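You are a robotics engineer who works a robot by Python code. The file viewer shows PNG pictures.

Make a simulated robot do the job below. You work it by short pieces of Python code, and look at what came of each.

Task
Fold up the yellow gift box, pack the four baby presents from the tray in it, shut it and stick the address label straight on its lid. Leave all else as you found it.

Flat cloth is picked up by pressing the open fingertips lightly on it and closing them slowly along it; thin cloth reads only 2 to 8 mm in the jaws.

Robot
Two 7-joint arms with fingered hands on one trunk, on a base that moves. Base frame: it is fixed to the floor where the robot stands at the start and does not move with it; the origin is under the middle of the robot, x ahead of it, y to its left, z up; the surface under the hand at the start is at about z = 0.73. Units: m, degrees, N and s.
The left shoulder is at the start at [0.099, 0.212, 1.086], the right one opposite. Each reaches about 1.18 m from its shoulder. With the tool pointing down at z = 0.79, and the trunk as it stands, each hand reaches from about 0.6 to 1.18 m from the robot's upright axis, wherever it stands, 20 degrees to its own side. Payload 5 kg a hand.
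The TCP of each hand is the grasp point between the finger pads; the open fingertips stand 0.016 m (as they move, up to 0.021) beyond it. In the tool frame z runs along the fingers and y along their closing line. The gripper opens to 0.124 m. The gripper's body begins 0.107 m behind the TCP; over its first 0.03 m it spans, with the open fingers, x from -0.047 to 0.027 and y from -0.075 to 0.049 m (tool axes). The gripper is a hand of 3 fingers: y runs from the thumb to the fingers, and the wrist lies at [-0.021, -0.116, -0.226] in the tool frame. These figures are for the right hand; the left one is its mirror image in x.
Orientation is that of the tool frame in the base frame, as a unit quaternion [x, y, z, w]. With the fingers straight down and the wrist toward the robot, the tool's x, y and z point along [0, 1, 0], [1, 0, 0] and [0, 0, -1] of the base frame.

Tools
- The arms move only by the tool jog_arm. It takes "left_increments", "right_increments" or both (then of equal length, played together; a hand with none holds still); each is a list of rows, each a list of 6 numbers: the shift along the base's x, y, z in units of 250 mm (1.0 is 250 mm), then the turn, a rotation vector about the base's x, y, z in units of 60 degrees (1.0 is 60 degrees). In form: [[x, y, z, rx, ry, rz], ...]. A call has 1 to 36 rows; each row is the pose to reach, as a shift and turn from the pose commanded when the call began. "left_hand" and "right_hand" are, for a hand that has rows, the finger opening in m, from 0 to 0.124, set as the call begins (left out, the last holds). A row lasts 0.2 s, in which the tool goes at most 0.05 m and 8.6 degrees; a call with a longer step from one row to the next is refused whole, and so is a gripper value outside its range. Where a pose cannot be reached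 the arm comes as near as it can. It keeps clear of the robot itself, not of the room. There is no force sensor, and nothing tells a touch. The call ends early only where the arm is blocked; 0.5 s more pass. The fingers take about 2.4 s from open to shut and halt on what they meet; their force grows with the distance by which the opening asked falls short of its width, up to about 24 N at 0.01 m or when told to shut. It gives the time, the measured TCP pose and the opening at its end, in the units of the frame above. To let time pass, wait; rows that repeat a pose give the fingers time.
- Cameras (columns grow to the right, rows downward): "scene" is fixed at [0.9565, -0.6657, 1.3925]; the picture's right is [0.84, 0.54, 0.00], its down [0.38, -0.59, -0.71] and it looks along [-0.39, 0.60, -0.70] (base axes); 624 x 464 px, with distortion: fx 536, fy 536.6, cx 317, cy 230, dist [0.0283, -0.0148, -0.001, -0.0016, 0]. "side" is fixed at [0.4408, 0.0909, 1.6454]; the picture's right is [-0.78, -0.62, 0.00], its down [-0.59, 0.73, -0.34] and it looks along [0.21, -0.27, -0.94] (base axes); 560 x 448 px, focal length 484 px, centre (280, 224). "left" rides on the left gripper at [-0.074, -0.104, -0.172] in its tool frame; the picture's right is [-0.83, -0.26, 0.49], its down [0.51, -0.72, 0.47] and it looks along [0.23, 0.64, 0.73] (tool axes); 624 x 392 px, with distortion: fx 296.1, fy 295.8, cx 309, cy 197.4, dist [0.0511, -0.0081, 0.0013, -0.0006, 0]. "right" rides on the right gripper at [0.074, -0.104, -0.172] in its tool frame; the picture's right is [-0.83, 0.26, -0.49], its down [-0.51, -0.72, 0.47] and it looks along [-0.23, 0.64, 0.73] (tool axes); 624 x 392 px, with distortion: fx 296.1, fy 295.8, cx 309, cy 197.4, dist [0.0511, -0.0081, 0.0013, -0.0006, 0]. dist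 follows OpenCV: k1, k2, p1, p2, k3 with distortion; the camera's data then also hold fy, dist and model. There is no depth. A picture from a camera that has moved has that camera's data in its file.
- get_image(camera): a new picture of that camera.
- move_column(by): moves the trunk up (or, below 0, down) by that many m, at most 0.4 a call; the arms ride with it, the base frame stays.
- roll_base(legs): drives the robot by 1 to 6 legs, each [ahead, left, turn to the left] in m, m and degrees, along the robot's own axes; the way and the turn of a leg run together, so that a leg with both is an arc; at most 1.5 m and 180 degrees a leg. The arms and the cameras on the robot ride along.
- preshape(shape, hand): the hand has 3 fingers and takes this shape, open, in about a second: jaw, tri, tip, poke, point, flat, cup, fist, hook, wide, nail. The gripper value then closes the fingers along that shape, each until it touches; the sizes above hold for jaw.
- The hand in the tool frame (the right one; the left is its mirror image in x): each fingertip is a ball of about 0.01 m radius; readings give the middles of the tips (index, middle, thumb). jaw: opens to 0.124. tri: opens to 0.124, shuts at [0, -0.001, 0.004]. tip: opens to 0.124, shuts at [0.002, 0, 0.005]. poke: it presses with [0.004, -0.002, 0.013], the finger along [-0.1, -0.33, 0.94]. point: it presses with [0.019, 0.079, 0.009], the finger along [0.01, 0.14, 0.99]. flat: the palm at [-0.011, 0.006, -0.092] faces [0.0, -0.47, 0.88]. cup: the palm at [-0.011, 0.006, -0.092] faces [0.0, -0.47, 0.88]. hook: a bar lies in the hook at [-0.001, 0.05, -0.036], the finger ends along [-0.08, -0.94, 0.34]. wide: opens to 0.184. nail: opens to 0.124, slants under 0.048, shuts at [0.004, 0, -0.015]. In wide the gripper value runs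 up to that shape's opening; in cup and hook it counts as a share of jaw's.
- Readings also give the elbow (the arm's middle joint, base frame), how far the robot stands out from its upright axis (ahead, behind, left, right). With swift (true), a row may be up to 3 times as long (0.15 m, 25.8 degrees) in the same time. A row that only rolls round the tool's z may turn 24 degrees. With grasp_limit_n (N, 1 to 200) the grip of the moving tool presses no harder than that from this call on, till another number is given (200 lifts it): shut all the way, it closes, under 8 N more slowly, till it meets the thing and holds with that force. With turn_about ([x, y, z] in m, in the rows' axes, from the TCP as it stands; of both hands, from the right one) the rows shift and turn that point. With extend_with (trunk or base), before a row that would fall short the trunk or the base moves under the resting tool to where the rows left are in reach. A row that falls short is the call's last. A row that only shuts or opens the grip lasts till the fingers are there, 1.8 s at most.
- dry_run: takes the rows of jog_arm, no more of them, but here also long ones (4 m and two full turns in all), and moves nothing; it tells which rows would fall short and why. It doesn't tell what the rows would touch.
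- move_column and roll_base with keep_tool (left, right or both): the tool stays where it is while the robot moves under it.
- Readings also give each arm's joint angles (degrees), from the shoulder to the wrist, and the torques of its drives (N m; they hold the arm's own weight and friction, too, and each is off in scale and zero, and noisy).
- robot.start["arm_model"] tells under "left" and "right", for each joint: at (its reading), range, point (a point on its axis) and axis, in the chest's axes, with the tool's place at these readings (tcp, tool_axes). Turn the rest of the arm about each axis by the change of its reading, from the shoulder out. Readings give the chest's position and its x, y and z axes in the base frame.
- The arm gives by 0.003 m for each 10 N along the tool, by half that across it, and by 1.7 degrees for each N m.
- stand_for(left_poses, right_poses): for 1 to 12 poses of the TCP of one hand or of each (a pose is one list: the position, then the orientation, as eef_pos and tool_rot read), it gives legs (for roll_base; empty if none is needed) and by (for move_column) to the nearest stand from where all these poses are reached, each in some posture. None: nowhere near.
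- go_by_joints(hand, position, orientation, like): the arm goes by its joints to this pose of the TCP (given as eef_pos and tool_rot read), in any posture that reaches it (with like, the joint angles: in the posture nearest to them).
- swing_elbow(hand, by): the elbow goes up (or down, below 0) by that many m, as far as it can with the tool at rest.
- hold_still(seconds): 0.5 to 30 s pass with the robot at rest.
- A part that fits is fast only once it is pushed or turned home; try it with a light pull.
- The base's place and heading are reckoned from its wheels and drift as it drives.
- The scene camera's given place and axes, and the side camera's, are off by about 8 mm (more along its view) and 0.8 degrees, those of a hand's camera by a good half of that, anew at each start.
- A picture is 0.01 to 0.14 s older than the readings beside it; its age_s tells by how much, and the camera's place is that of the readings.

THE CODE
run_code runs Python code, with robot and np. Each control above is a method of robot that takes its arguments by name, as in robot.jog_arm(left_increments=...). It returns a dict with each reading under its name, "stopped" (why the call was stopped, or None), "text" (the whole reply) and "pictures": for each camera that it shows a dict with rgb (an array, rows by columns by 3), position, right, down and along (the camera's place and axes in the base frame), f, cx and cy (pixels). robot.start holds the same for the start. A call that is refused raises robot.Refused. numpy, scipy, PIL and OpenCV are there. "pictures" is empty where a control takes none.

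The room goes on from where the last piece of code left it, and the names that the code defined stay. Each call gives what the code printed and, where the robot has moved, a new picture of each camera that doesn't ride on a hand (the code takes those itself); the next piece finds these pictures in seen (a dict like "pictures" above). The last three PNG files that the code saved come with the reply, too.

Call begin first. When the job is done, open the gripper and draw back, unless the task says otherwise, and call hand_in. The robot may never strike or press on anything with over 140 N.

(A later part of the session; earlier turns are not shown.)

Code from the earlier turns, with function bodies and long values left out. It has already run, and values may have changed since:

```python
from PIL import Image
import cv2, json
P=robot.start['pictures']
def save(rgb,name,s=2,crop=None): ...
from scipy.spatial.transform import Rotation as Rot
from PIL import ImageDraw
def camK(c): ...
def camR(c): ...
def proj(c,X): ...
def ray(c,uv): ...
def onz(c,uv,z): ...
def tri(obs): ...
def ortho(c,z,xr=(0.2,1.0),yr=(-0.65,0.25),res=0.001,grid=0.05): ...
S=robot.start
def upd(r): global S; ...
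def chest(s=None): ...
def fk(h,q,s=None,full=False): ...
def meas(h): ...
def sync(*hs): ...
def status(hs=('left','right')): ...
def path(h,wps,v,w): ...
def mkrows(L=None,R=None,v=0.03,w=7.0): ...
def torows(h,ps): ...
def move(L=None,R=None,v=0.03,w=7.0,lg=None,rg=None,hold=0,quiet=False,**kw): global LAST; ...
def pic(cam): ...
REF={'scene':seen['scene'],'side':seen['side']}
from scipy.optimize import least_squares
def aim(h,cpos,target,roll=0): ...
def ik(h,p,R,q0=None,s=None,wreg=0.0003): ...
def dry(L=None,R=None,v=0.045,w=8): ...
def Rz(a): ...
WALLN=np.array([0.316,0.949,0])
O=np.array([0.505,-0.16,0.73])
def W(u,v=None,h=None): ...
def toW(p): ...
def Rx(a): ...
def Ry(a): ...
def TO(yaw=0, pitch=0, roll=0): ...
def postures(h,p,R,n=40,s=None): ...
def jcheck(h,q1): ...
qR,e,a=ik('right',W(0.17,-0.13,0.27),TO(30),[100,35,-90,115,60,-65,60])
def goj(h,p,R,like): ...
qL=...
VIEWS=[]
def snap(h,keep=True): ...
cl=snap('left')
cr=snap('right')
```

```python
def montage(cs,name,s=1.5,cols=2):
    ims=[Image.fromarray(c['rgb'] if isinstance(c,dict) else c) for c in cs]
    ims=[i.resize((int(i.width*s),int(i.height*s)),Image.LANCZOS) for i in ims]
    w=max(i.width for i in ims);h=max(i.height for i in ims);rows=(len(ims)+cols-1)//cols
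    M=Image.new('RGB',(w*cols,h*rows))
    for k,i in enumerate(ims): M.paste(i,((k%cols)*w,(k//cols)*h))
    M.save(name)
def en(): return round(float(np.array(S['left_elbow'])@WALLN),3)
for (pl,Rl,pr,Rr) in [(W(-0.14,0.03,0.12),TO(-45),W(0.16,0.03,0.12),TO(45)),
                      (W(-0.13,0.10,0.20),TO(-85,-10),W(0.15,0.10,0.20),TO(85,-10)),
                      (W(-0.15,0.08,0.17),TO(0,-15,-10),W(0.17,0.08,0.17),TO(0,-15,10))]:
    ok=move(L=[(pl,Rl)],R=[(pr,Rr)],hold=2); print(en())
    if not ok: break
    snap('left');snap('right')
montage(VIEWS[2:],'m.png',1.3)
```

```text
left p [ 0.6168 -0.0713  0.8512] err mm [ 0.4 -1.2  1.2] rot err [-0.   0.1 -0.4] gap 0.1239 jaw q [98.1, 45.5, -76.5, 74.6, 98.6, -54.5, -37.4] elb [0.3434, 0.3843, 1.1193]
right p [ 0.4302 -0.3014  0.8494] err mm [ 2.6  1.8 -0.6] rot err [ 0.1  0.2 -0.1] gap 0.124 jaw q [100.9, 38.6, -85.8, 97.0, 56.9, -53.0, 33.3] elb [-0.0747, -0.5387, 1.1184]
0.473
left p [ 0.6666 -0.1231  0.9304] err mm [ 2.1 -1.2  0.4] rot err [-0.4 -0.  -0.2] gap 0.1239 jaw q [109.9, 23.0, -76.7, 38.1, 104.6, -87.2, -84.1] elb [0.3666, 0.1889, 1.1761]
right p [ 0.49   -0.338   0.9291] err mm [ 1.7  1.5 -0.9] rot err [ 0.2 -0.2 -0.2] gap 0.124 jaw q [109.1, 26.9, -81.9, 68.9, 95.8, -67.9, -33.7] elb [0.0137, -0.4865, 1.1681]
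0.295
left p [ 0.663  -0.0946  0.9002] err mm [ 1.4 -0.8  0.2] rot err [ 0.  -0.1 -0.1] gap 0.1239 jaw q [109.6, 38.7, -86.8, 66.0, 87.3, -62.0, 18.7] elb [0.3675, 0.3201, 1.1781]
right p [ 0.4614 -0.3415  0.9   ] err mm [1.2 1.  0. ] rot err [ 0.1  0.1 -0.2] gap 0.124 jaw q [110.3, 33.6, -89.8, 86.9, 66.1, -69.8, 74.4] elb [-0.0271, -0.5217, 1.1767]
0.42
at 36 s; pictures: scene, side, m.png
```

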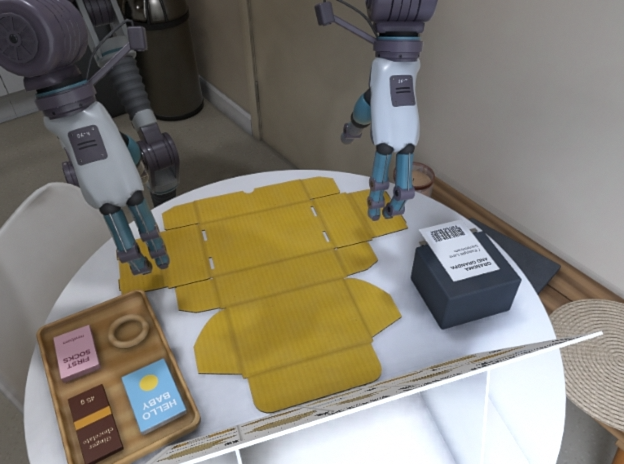

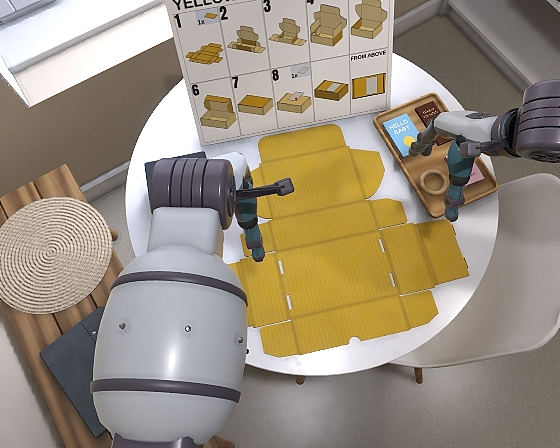

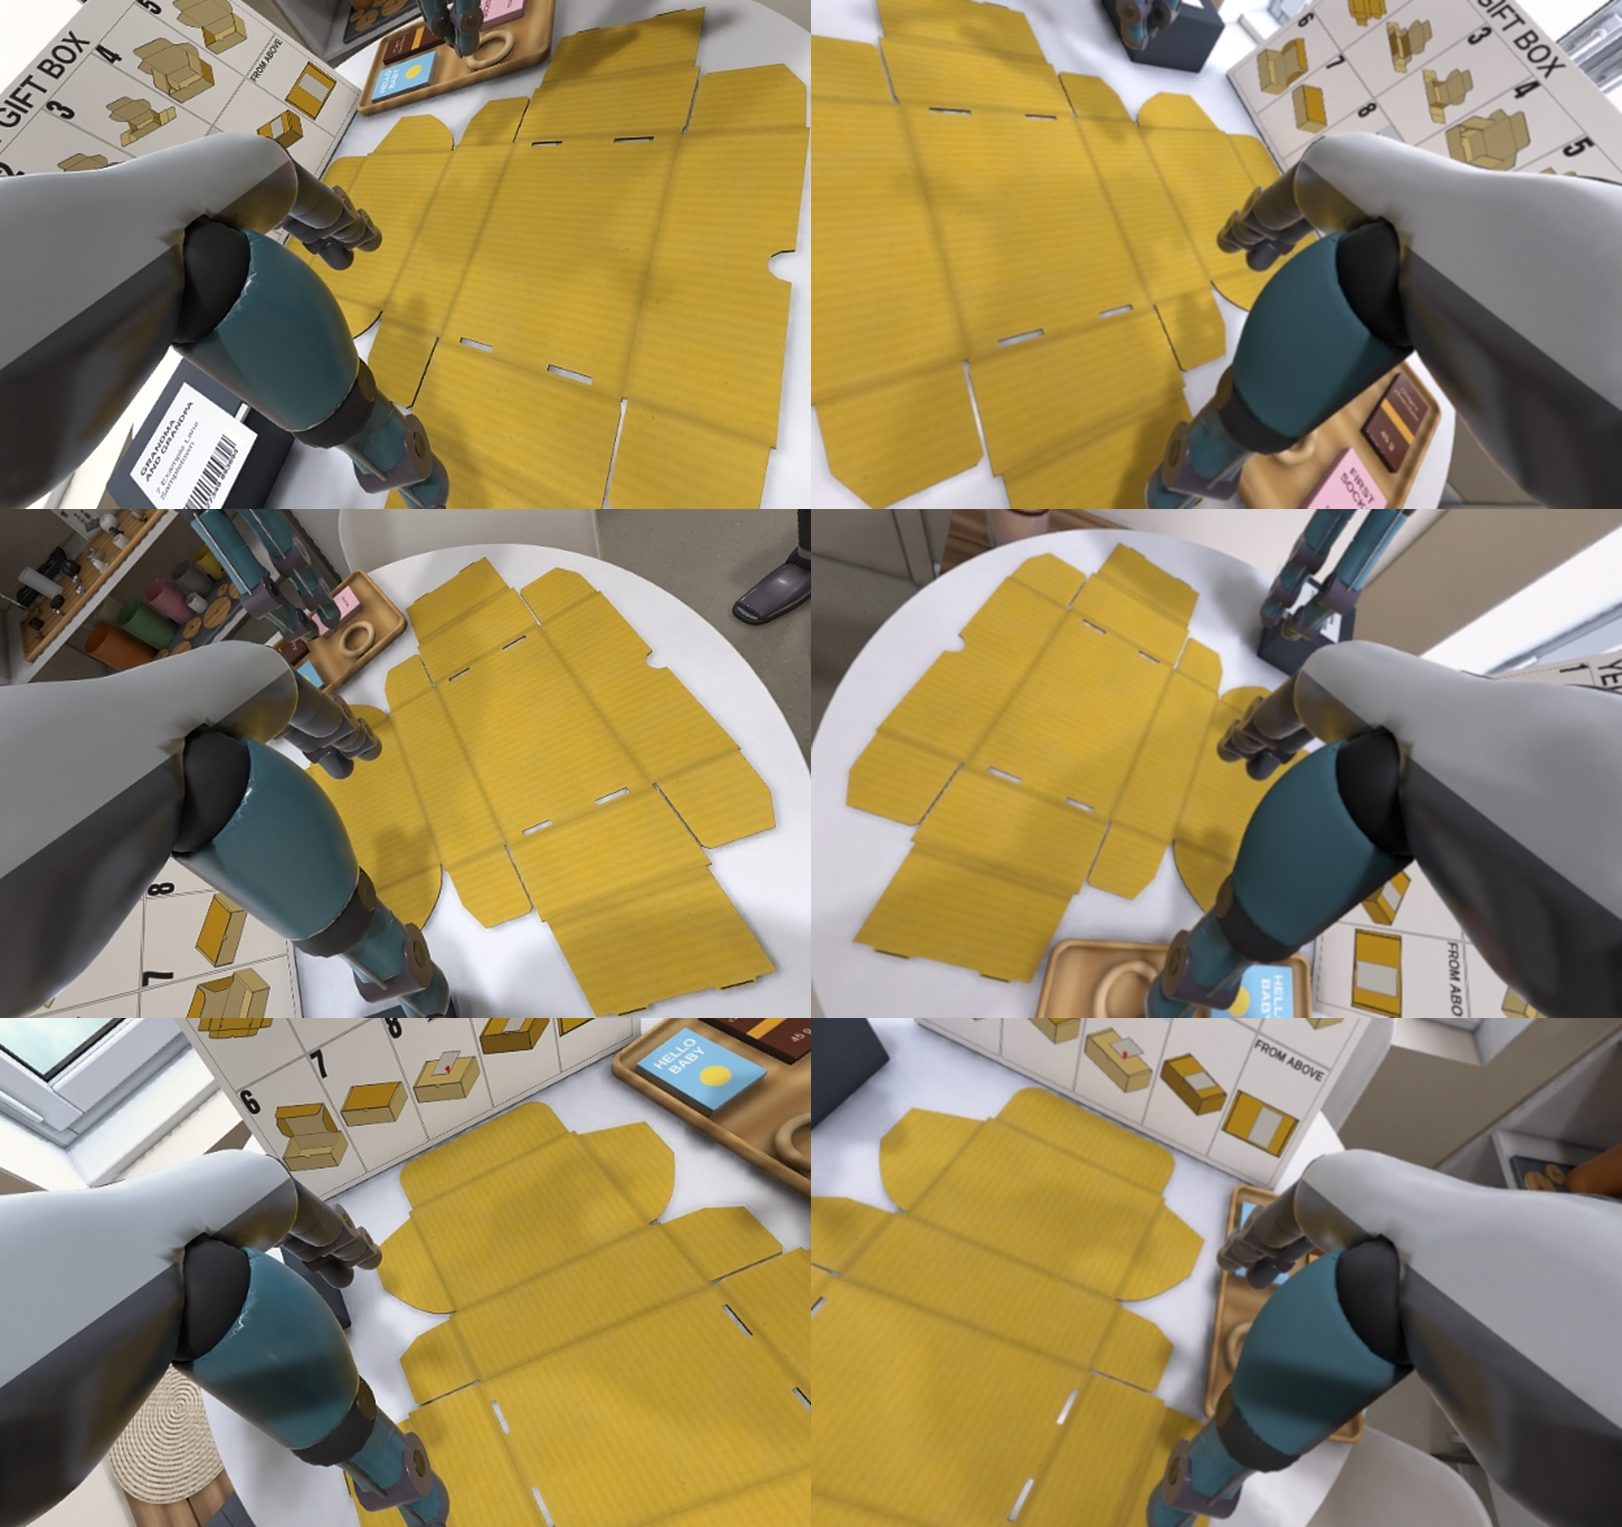

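```python
def orthoW(c,h=0.002,ur=(-0.3,0.3),vr=(-0.2,0.36),res=0.0005,img=None):
    us=np.arange(ur[0],ur[1],res); vs=np.arange(vr[1],vr[0],-res)
    Vg,Ug=np.meshgrid(vs,us,indexing='ij')
    uv=proj(c,W(np.c_[Ug.ravel(),Vg.ravel(),np.full(Ug.size,h)])).astype(np.float32)
    return cv2.remap(c['rgb'] if img is None else img,uv[:,0].reshape(Ug.shape),uv[:,1].reshape(Ug.shape),cv2.INTER_CUBIC)
def gridW(im,ur=(-0.3,0.3),vr=(-0.2,0.36),res=0.0005,grid=0.05):
    I=Image.fromarray(im); dr=ImageDraw.Draw(I,'RGBA')
    for x in np.arange(np.ceil(vr[0]/grid)*grid,vr[1],grid):
        r=(vr[1]-x)/res; dr.line([(0,r),(I.width,r)],fill=(0,0,255,70)); dr.text((2,r),'%.2f'%x,fill=(255,0,0,255))
    for y in np.arange(np.ceil(ur[0]/grid)*grid,ur[1],grid):
        r=(y-ur[0])/res; dr.line([(r,0),(r,I.height)],fill=(0,0,255,70)); dr.text((r,2),'%.2f'%y,fill=(255,0,0,255))
    return I
gridW(orthoW(VIEWS[0])).save('o1.png');gridW(orthoW(VIEWS[1])).save('o2.png');gridW(orthoW(VIEWS[4])).save('o3.png')
```

```text
at 36 s; pictures: o1.png, o2.png, o3.png
```

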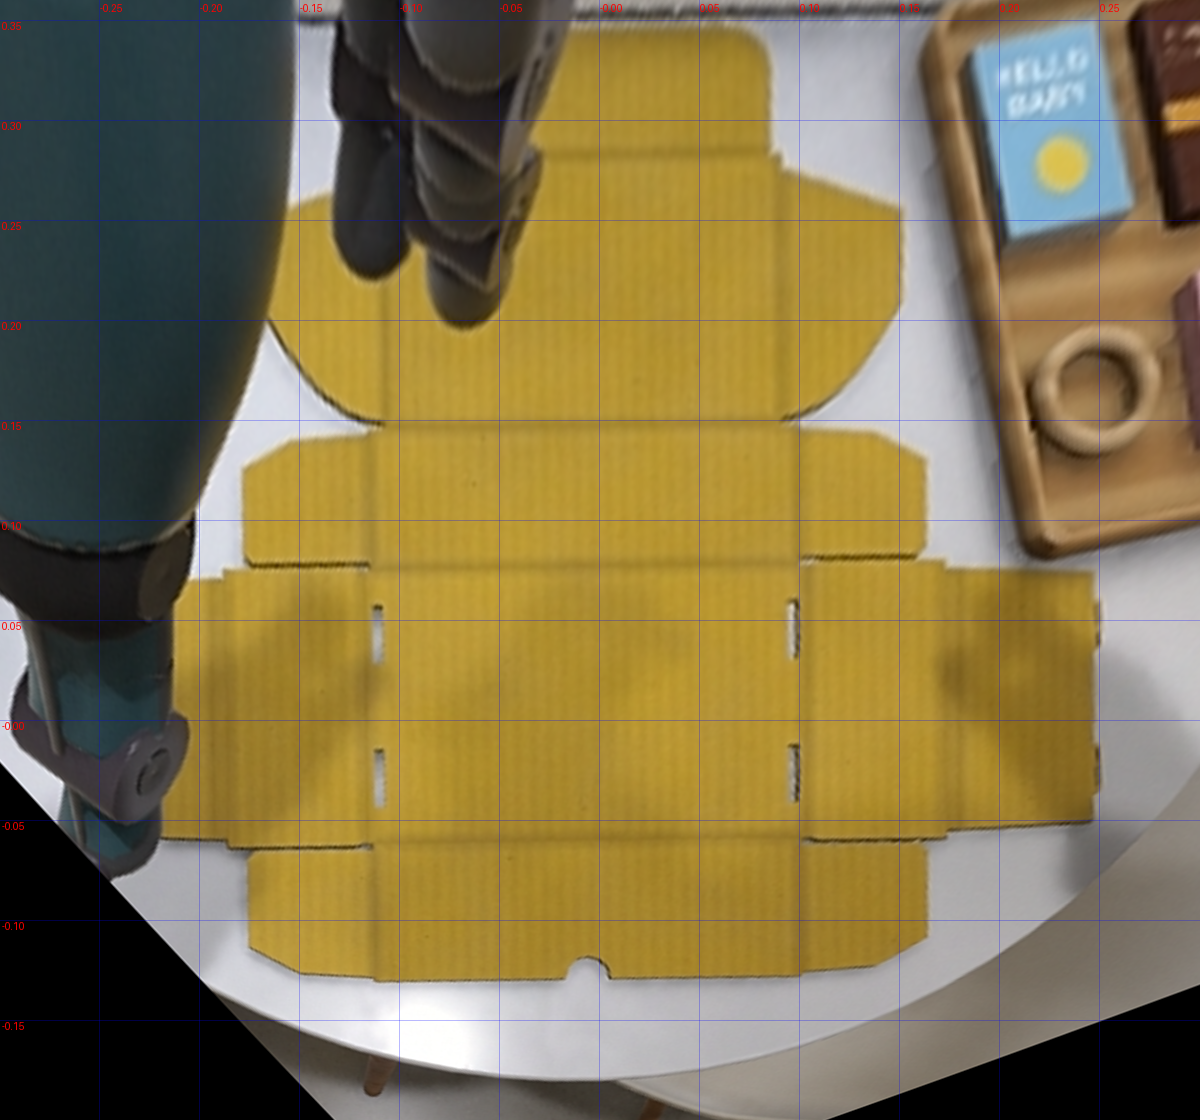

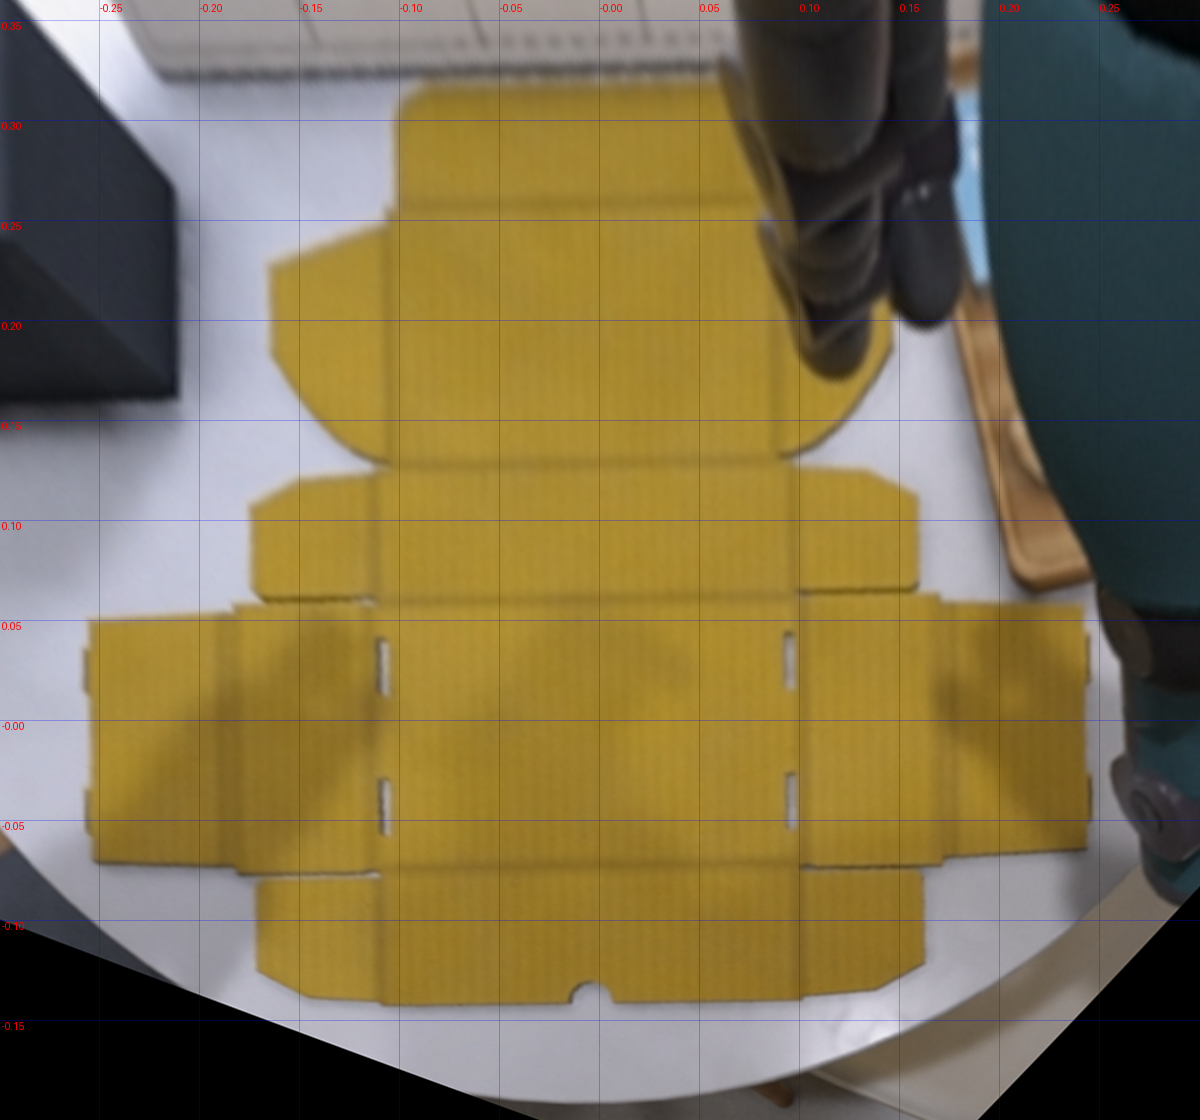

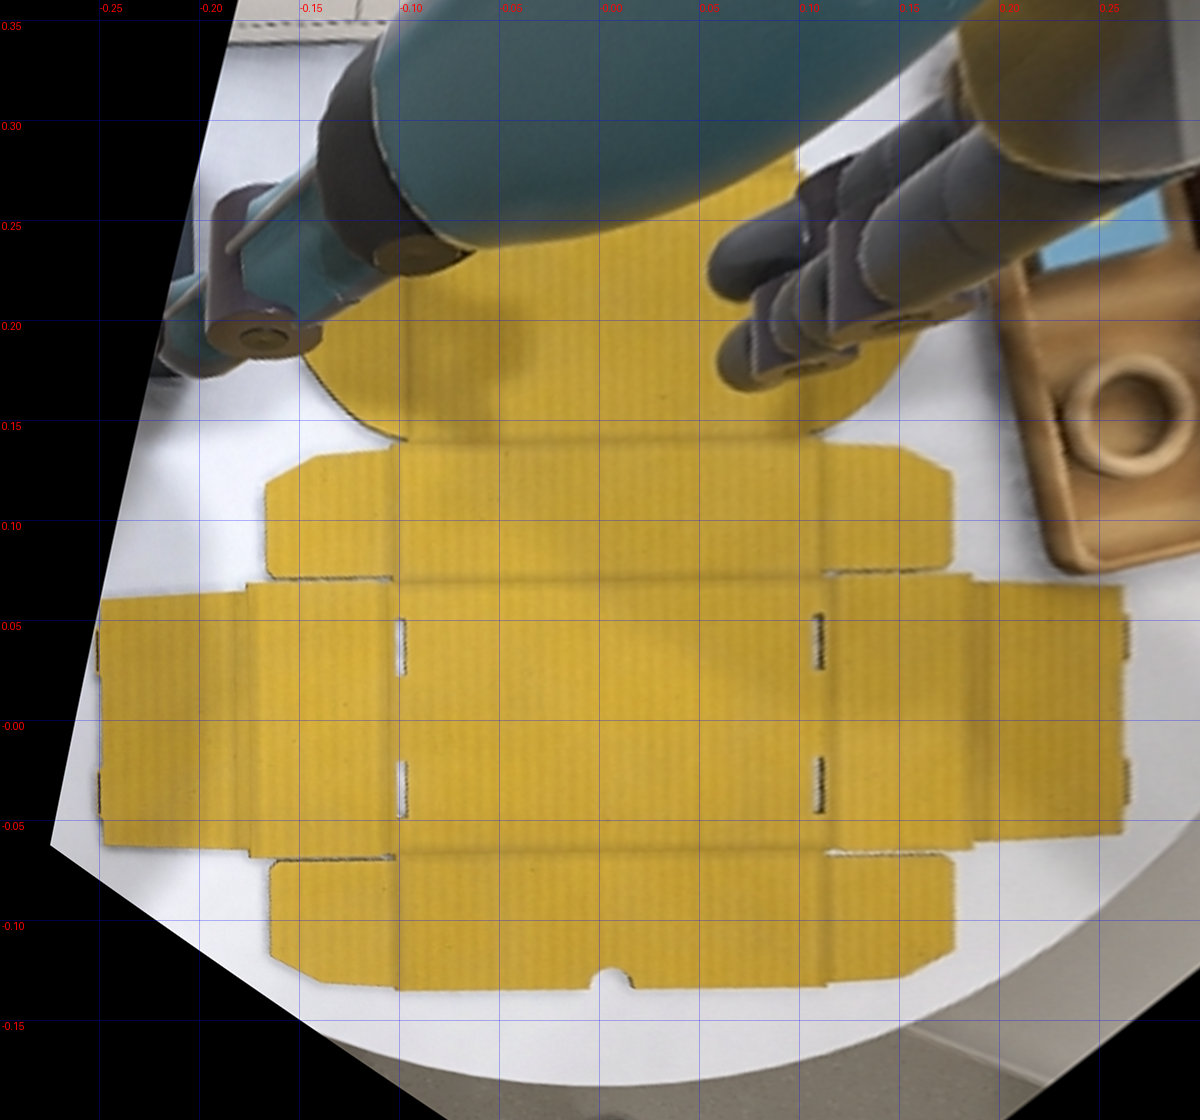

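```python
from scipy.ndimage import map_coordinates
# right half outline segments (u,v), ordered so that outside is to the right when walking along
segs0=[((0.015,-0.137),(0.104,-0.137)),((0.110,-0.135),(0.143,-0.1325)),((0.148,-0.131),(0.169,-0.119)),((0.171,-0.115),(0.171,-0.077)),
((0.19,-0.0645),(0.252,-0.0615)),((0.255,-0.016),(0.255,0.016)),((0.252,0.0615),(0.19,0.0645)),
((0.171,0.077),(0.171,0.115)),((0.169,0.119),(0.148,0.131)),((0.143,0.1325),(0.122,0.134)),
((0.158,0.2),(0.158,0.238)),((0.155,0.244),(0.103,0.262)),((0.095,0.275),(0.094,0.315)),((0.075,0.333),(0.0,0.333))]
segs0=np.array(segs0)
def corr(c,x):
    Rc=camR(c); dR=Rot.from_rotvec(x[3:6]).as_matrix(); R2=dR@Rc
    d=dict(c); d['position']=c['position']+Rc.T@x[:3]; d['right'],d['down'],d['along']=R2; return d
def yellow(c):
    a=c['rgb'].astype(float); return (a[...,0]+a[...,1])/2-a[...,2], a.min(2)
ALL=VIEWS[:8]+[dict(REF['scene'],hand='scene'),dict(P['side'],hand='side'),dict(seen['side'],hand='side')]
names=['left','right','scene','side']
def unpack(x):
    cx={n:x[6*i:6*i+6] for i,n in enumerate(names)}; pose=x[24:28]; so=x[28:].reshape(-1,2); return cx,pose,so
def B2W(pose,uv):
    a=pose[2];R=np.array([[np.cos(a),-np.sin(a)],[np.sin(a),np.cos(a)]]);q=uv@R.T+pose[:2]
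    return W(np.c_[q,np.full(len(q),pose[3])])
def W2B(pose,X):
    a=pose[2];R=np.array([[np.cos(a),-np.sin(a)],[np.sin(a),np.cos(a)]]); return (toW(X)[:,:2]-pose[:2])@R
SM=[]
for i,(a,b) in enumerate(segs0):
    L=np.linalg.norm(b-a);d=(b-a)/L;n=np.array([d[1],-d[0]])
    for t in np.linspace(0.1,0.9,max(3,int(L/0.006))):
        for sg in(1,-1): SM.append((i,t,sg,*( (a+(b-a)*t)*[sg,1]),*(n*[sg,1])))
SM=np.array(SM);SI=SM[:,0].astype(int)
def measure(x,rng):
    cx,pose,so=unpack(x);obs=[]
    off=so[SI,0]*(1-SM[:,1])+so[SI,1]*SM[:,1]
    ds=np.arange(-rng,rng+1e-9,0.0003)
    for c0 in ALL:
        c=corr(c0,cx[c0['hand']]);Y,M=yellow(c0);H_,W_=Y.shape;ob=[]
        for k in range(len(SM)):
            q=SM[k,3:5]+SM[k,5:7]*(off[k]+ds[:,None]);uv=proj(c,B2W(pose,q))
            if uv.min()<2 or uv[:,0].max()>W_-3 or uv[:,1].max()>H_-3: continue
            y=map_coordinates(Y,uv.T[::-1],order=1);m=map_coordinates(M,uv.T[::-1],order=1)
            if y[0]<70 or y[-1]>20 or m[-1]<110: continue
            th=(y[:3].mean()+y[-3:].mean())/2; j=np.argmax(y<th); f=(y[j-1]-th)/(y[j-1]-y[j])
            ob.append((k,*(uv[j-1]*(1-f)+uv[j]*f)))
        obs.append(np.array(ob).reshape(-1,3))
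    return obs
def resid(x,obs):
    cx,pose,so=unpack(x);off=so[SI,0]*(1-SM[:,1])+so[SI,1]*SM[:,1];out=[]
    for c0,ob in zip(ALL,obs):
        if not len(ob): continue
        c=corr(c0,cx[c0['hand']]);k=ob[:,0].astype(int)
        q=W2B(pose,onz(c,ob[:,1:],O[2]+pose[3]))
        out.append((((q-SM[k,3:5])*SM[k,5:7]).sum(1)-off[k])/0.001)
    pr=[np.r_[cx[n][:3]/(0.005 if i<2 else 0.02),cx[n][3:]/(0.009 if i<2 else 0.03)] for i,n in enumerate(names)]
    return np.concatenate(out+pr+[so.ravel()/0.003])
x=np.zeros(28+2*len(segs0));x[24:28]=[0,0,0.008,0.002]
for rng in(0.02,0.012,0.006,0.005):
    obs=measure(x,rng);o=least_squares(resid,x,args=(obs,),loss='soft_l1',x_scale=0.001);x=o.x
    print([len(b) for b in obs],np.median(np.abs(o.fun)),np.std(o.fun))
cx,pose,so=unpack(x)
for n in names: print(n,cx[n][:3]*1000,np.degrees(cx[n][3:]))
print(pose,so*1000)
```

```text
[125, 157, 56, 57, 117, 119, 74, 72, 104, 172, 139] 0.29160215398904066 1.2743740131373624
[139, 172, 66, 77, 125, 129, 89, 87, 192, 174, 146] 0.2042420095742249 0.6115572481711694
[130, 148, 77, 76, 121, 132, 66, 68, 186, 175, 149] 0.18672428301550661 0.49967102987313644
[132, 148, 79, 84, 113, 132, 68, 75, 193, 183, 153] 0.15789562259905715 0.4122270696693776
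left [  0.3373  -2.9607 -16.4384] [ 0.3966 -0.462   0.1466]
right [  7.5514  -4.5047 -15.8103] [-0.0937 -0.1541  0.02  ]
scene [  7.1257 -12.0256 -28.4541] [-0.5497  0.9582  0.6225]
side [  0.0203  10.8199 -27.3144] [-0.6298  0.5728  0.645 ]
[-0.0064 -0.006   0.0149  0.013 ] [[-0.1463 -0.2081]
 [-0.3773 -0.103 ]
 [-0.396   0.0293]
 [-1.1217 -1.0242]
 [ 0.0323  0.2503]
 [-1.8373 -1.6807]
 [ 0.3122  0.3286]
 [-0.7812 -0.8649]
 [ 0.617  -0.0554]
 [ 0.2448  0.1435]
 [ 0.4954  0.6623]
 [-0.8578 -0.2769]
 [-1.0253 -0.2602]
 [-0.6202 -0.7037]]
at 36 s; pictures: none, as the robot has not moved
```

```python
XCAL=x.copy()
def shape(h,s):
    r=upd(robot.preshape(shape=s,hand=h)); print(s,S[h+'_finger_gap'],S[h+'_fingertips'],r['stopped'])
pl,Rl=aim('left',W(-0.16,-0.05,0.22),W(0.10,0.07,0.16))
print(toW(pl),ik('left',pl,Rl))
move(L=[(W(-0.15,0.04,0.2),None),(pl,Rl)],R=[(W(0.14,-0.03,0.12),TO(0))]);print(en())
ims=[]
for s in('poke','point','nail','tip'):
    shape('right',s); ims.append(pic('left'))
    if s=='nail':
        for g in(0.04,0.0):
            move(rg=g,hold=10,quiet=True);print(S['right_finger_gap'],S['right_fingertips']); ims.append(pic('left'))
montage([c['rgb'][0:330,300:624] for c in ims],'m.png',2,3)
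```

```text
[0.0183 0.0345 0.1366] (array([ 80.8288,  24.5563, -44.4539,  47.3992, 130.2077, -80.023 , -59.7801]), np.float64(1.7299935507164774e-05), np.float64(0.0049480528934052635))
left p [ 0.5188 -0.1969  0.8674] err mm [-1.5 -1.   0.8] rot err [-0.5 -0.2  0.1] gap 0.1239 jaw q [83.7, 27.1, -54.2, 48.1, 139.6, -77.0, -62.8] elb [0.3176, 0.2584, 1.0084]
right p [ 0.3953 -0.249   0.8495] err mm [ 1.7  0.9 -0.5] rot err [ 0.1 -0.3  0.1] gap 0.124 jaw q [110.1, 30.7, -99.9, 106.6, 41.8, -80.7, 97.0] elb [-0.0085, -0.5075, 1.1667]
0.346
poke 0.0002 [[0.0057, -0.0063, 0.0012], [-0.0128, -0.0032, -0.0509], [0.0231, 0.0056, -0.0437]] None
point 0.0002 [[0.019, 0.08, -0.0011], [-0.0145, -0.0086, -0.0658], [0.0227, 0.0415, -0.0334]] None
nail 0.1198 [[0.0014, 0.0707, 0.003], [-0.0128, -0.0057, -0.0569], [0.0026, -0.0669, 0.0034]] None
0.0406 [[0.0041, 0.0306, -0.0142], [-0.0135, -0.0039, -0.0556], [0.003, -0.0309, -0.017]]
0.0 [[0.0087, 0.0055, -0.015], [-0.0123, -0.0043, -0.0688], [0.0022, -0.0095, -0.0171]]
tip 0.11 [[-0.0005, 0.0696, 0.0029], [-0.013, -0.0042, -0.0587], [-0.0002, -0.0676, 0.003]] None
at 54 s; pictures: scene, side, m.png
```

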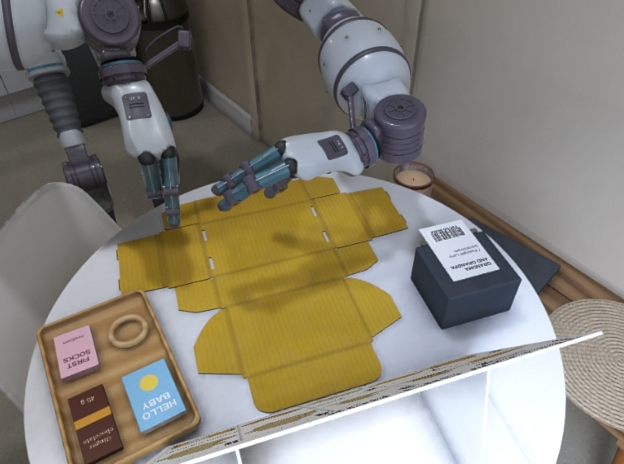

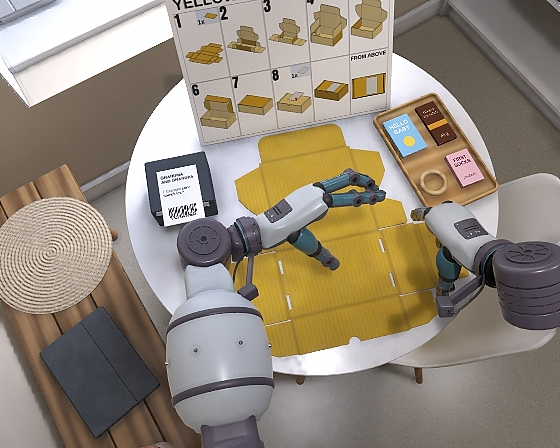

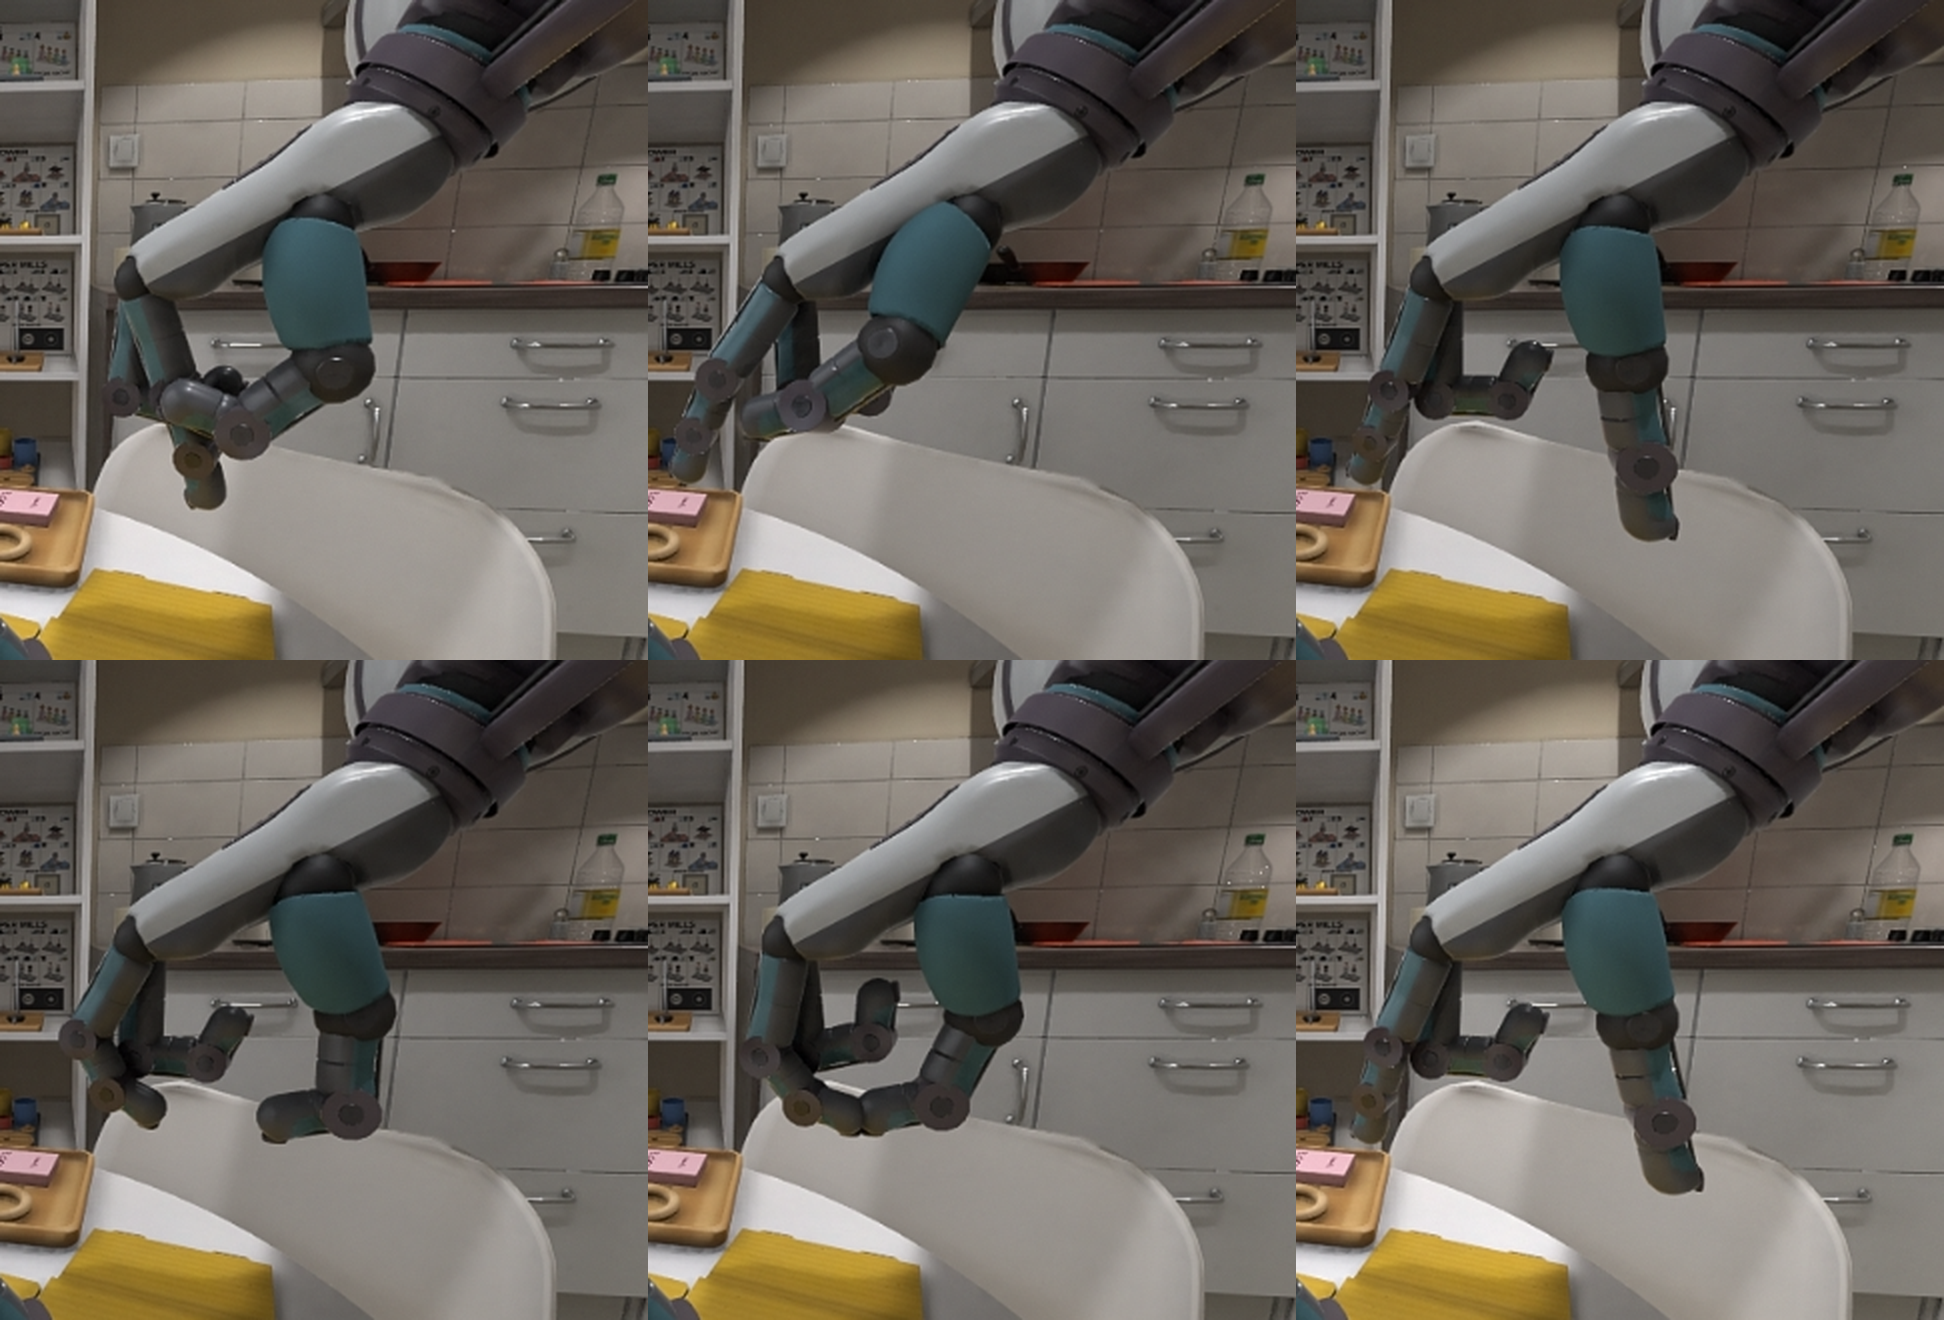

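```python
def tips(h,w=True):
    p,R=meas(h); X=p+R.apply(np.array(S[h+'_fingertips'])); return toW(X) if w else X
pl,Rl=aim('left',W(-0.25,-0.10,0.20),W(0.0,0.08,0.06))
print(toW(pl),ik('left',pl,Rl))
move(L=[(pl,Rl)],R=[(W(0.08,-0.02,0.08),TO(20))],rg=0.0,hold=8);print(en())
move(R=[(W(0.06,-0.01,0.040),None)],hold=2)
for hh in np.arange(0.036,0.008,-0.002):
    move(R=[(W(0.06,-0.01,hh),None)],hold=1,quiet=True)
    e=toW(meas('right')[0])[2]-hh
    print(round(hh,4),round(e*1000,1),tips('right')[[0,2],2],S['right_joint torques'])
    if e>0.0022: break
c=pic('left');save(c['rgb'],'l.png')
```

```text
[-0.1097  0.0035  0.0755] (array([ 81.735 ,  37.2807, -56.9188,  50.751 , 134.481 , -70.8676, -58.1276]), np.float64(3.648558332239855e-06), np.float64(0.0008586913584887732))
left p [ 0.5767 -0.077   0.8073] err mm [-0.  -0.   1.8] rot err [-0.3 -0.4 -0. ] gap 0.1239 jaw q [81.6, 37.5, -56.7, 51.4, 134.4, -70.5, -58.2] elb [0.3135, 0.3457, 1.008]
right p [ 0.4422 -0.2081  0.8093] err mm [ 3.1  1.5 -0.7] rot err [-0.  -0.2 -0.2] gap 0.0347 tip q [108.0, 26.9, -101.4, 99.4, 40.6, -65.3, 80.6] elb [0.0131, -0.4856, 1.1511]
0.427
right p [ 0.4618 -0.2002  0.7692] err mm [ 2.3  0.1 -0.8] rot err [-0.  -0.2 -0.2] gap 0.0001 tip q [105.5, 23.5, -102.3, 93.6, 38.8, -62.7, 80.8] elb [0.0308, -0.4646, 1.1249]
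0.036 -0.3 [0.0309 0.0328] [43.09, 1.18, 19.03, 1.92, -1.17, 0.11, 0.31]
0.034 0.5 [0.03   0.0318] [42.72, 0.86, 19.24, 1.84, -1.07, 0.17, 0.33]
0.032 -0.4 [0.0271 0.0289] [43.67, 1.23, 18.76, 3.12, -1.36, 0.21, 0.28]
0.03 -0.1 [0.0254 0.0272] [41.84, -0.73, 19.67, 1.75, -1.21, 0.2, 0.23]
0.028 0.3 [0.0238 0.0256] [43.05, 0.23, 19.38, 2.52, -1.23, 0.3, 0.45]
0.026 -0.4 [0.0211 0.0229] [42.48, -0.83, 19.24, 1.28, -1.26, 0.34, 0.39]
0.024 0.5 [0.02   0.0218] [41.72, 0.45, 18.64, 2.42, -1.03, 0.33, 0.24]
0.022 0.0 [0.0175 0.0193] [42.31, 0.11, 18.94, 1.44, -1.14, 0.23, 0.38]
0.02 0.7 [0.0162 0.018 ] [43.29, 0.28, 19.41, 2.33, -1.29, 0.34, 0.39]
0.018 -0.2 [0.0133 0.0151] [41.43, 0.52, 17.98, 2.67, -1.09, 0.33, 0.39]
0.016 1.6 [0.0131 0.0147] [39.05, -0.19, 16.56, 2.86, -0.58, 0.45, 0.33]
0.014 4.5 [0.014 0.016] [36.36, 0.47, 14.02, 1.1, -0.49, -0.06, 0.18]
at 67 s; pictures: scene, side, l.png
```

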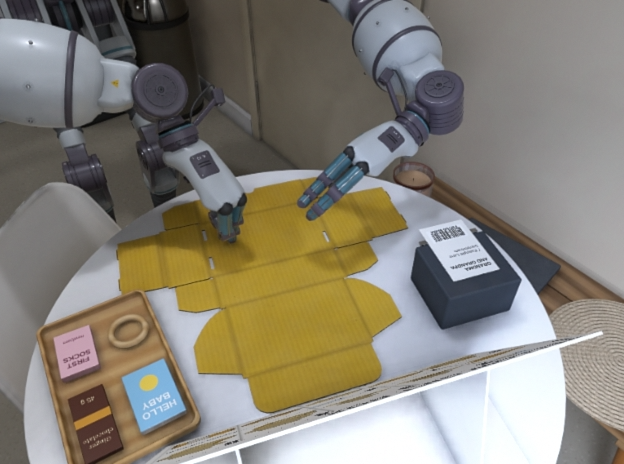

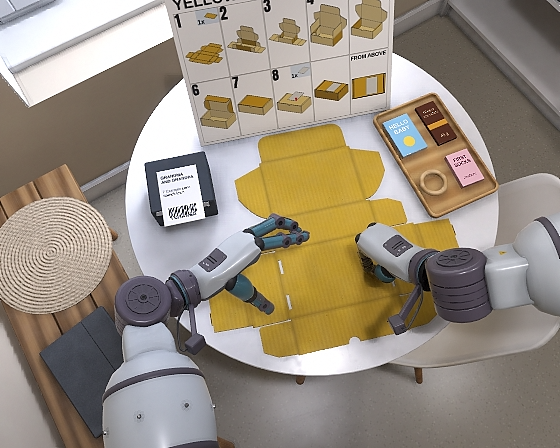

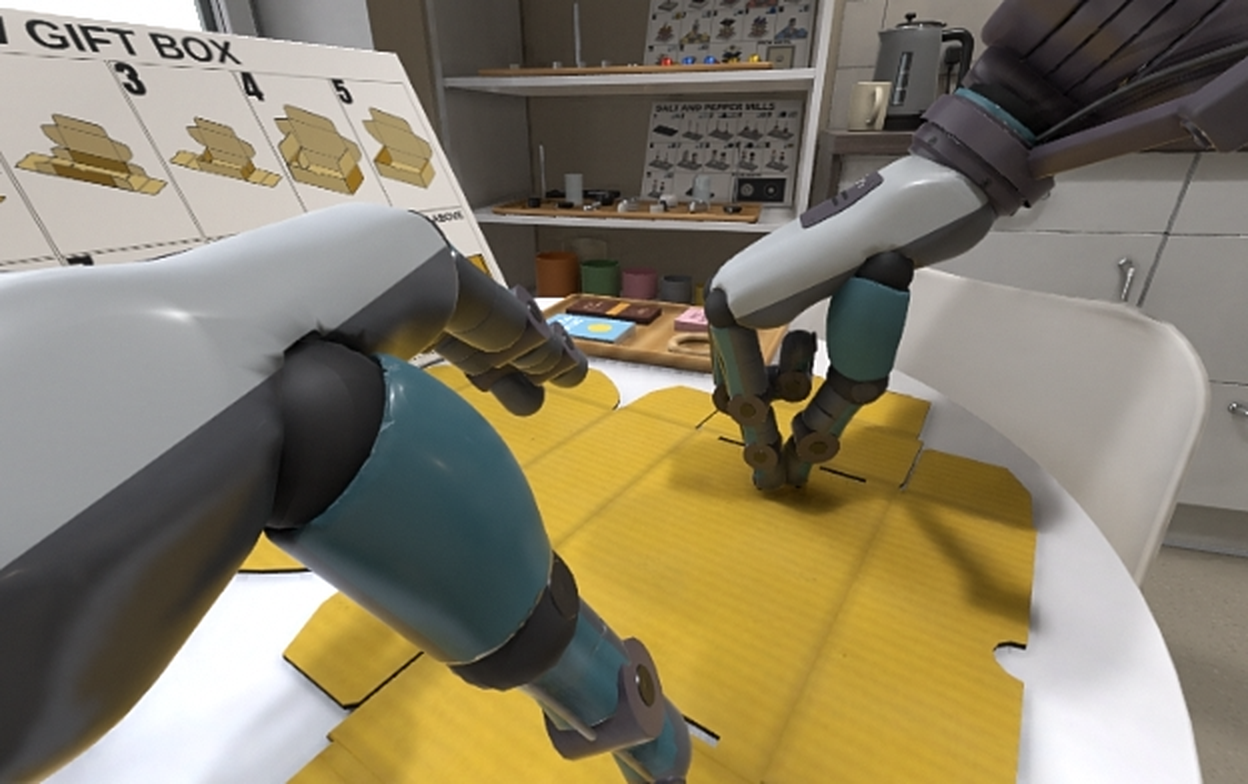

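```python
move(R=[(W(0.06,-0.01,0.03),None)],quiet=True)
def resid2(x,obs): return np.r_[resid(x,obs),(x[27]-0.0025)/0.00005]
x=XCAL.copy();x[27]=0.0025
for i in range(4): x[6*i+2]+=0.011
obs=measure(XCAL,0.005)
for it in range(2):
    o=least_squares(resid2,x,args=(obs,),loss='soft_l1',x_scale=0.001);x=o.x
    print([len(b) for b in obs],np.median(np.abs(o.fun)),np.std(o.fun)); obs=measure(x,0.005)
cx,pose,so=unpack(x)
for n in names: print(n,cx[n][:3]*1000,np.degrees(cx[n][3:]))
print(pose,so*1000)
CX=cx
def cal(c,n=None):
    n=n or c.get('hand'); d=corr(c,CX[n]); d['name']=n; return d
def cpic(n):
    c=robot.get_image(camera=n)['pictures'][n]; return cal(c,n)
def draw_pts(I,c,Xw,s,crop=(0,0),col=(255,0,0),r=3,rad=None):
    dr=ImageDraw.Draw(I); Xw=np.atleast_2d(Xw)
    for X,uv in zip(Xw,proj(c,W(Xw))):
        x_,y_=(uv-crop+0.5)*s
        rr=r if rad is None else s*c['f']*rad/((W(X)-c['position'])@c['along'])
        dr.ellipse([x_-rr,y_-rr,x_+rr,y_+rr],outline=col)
def big(c,s=2,crop=None):
    a=c['rgb']; 
    if crop: a=a[crop[1]:crop[3],crop[0]:crop[2]]
    return Image.fromarray(a).resize((int(a.shape[1]*s),int(a.shape[0]*s)),Image.LANCZOS)
for n,cr in(('left',(200,100,560,392)),('scene',(150,130,400,300)),('side',(220,180,470,350)),):
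    c=cpic(n);s=4;I=big(c,s,cr)
    for h in('left','right'): draw_pts(I,c,tips(h),s,cr[:2],rad=0.01)
    I.save(n+'.png')
```

```text
[133, 147, 79, 84, 113, 132, 67, 75, 193, 182, 153] 0.19932130285139557 0.5339074394666667
[131, 149, 77, 78, 114, 132, 66, 71, 192, 182, 152] 0.20192036454630802 0.5160113138848076
left [ 6.159   0.2832 -1.9619] [ 0.5158 -0.4385  0.2004]
right [ 2.779  -0.4063 -1.0746] [-0.1204 -0.0516  0.1213]
scene [ 6.4925 -3.9094 -8.3765] [-0.5284  1.0158  0.6945]
side [ 0.576  12.3139 -3.3844] [-0.516   0.5241  0.7494]
[-0.0058 -0.0051  0.0167  0.0025] [[-2.7385 -2.804 ]
 [-3.0461 -2.7689]
 [-3.5904 -3.0842]
 [-3.3725 -3.4062]
 [-1.7751 -1.2969]
 [-5.1653 -5.1658]
 [-0.0732 -0.0337]
 [-3.2255 -3.3   ]
 [-1.55   -2.0876]
 [-1.1709 -1.189 ]
 [-1.834  -1.637 ]
 [-4.4418 -3.8922]
 [-2.3528 -1.9667]
 [-4.9501 -5.0852]]
at 68 s; pictures: scene, side, left.png, scene.png, side.png
```

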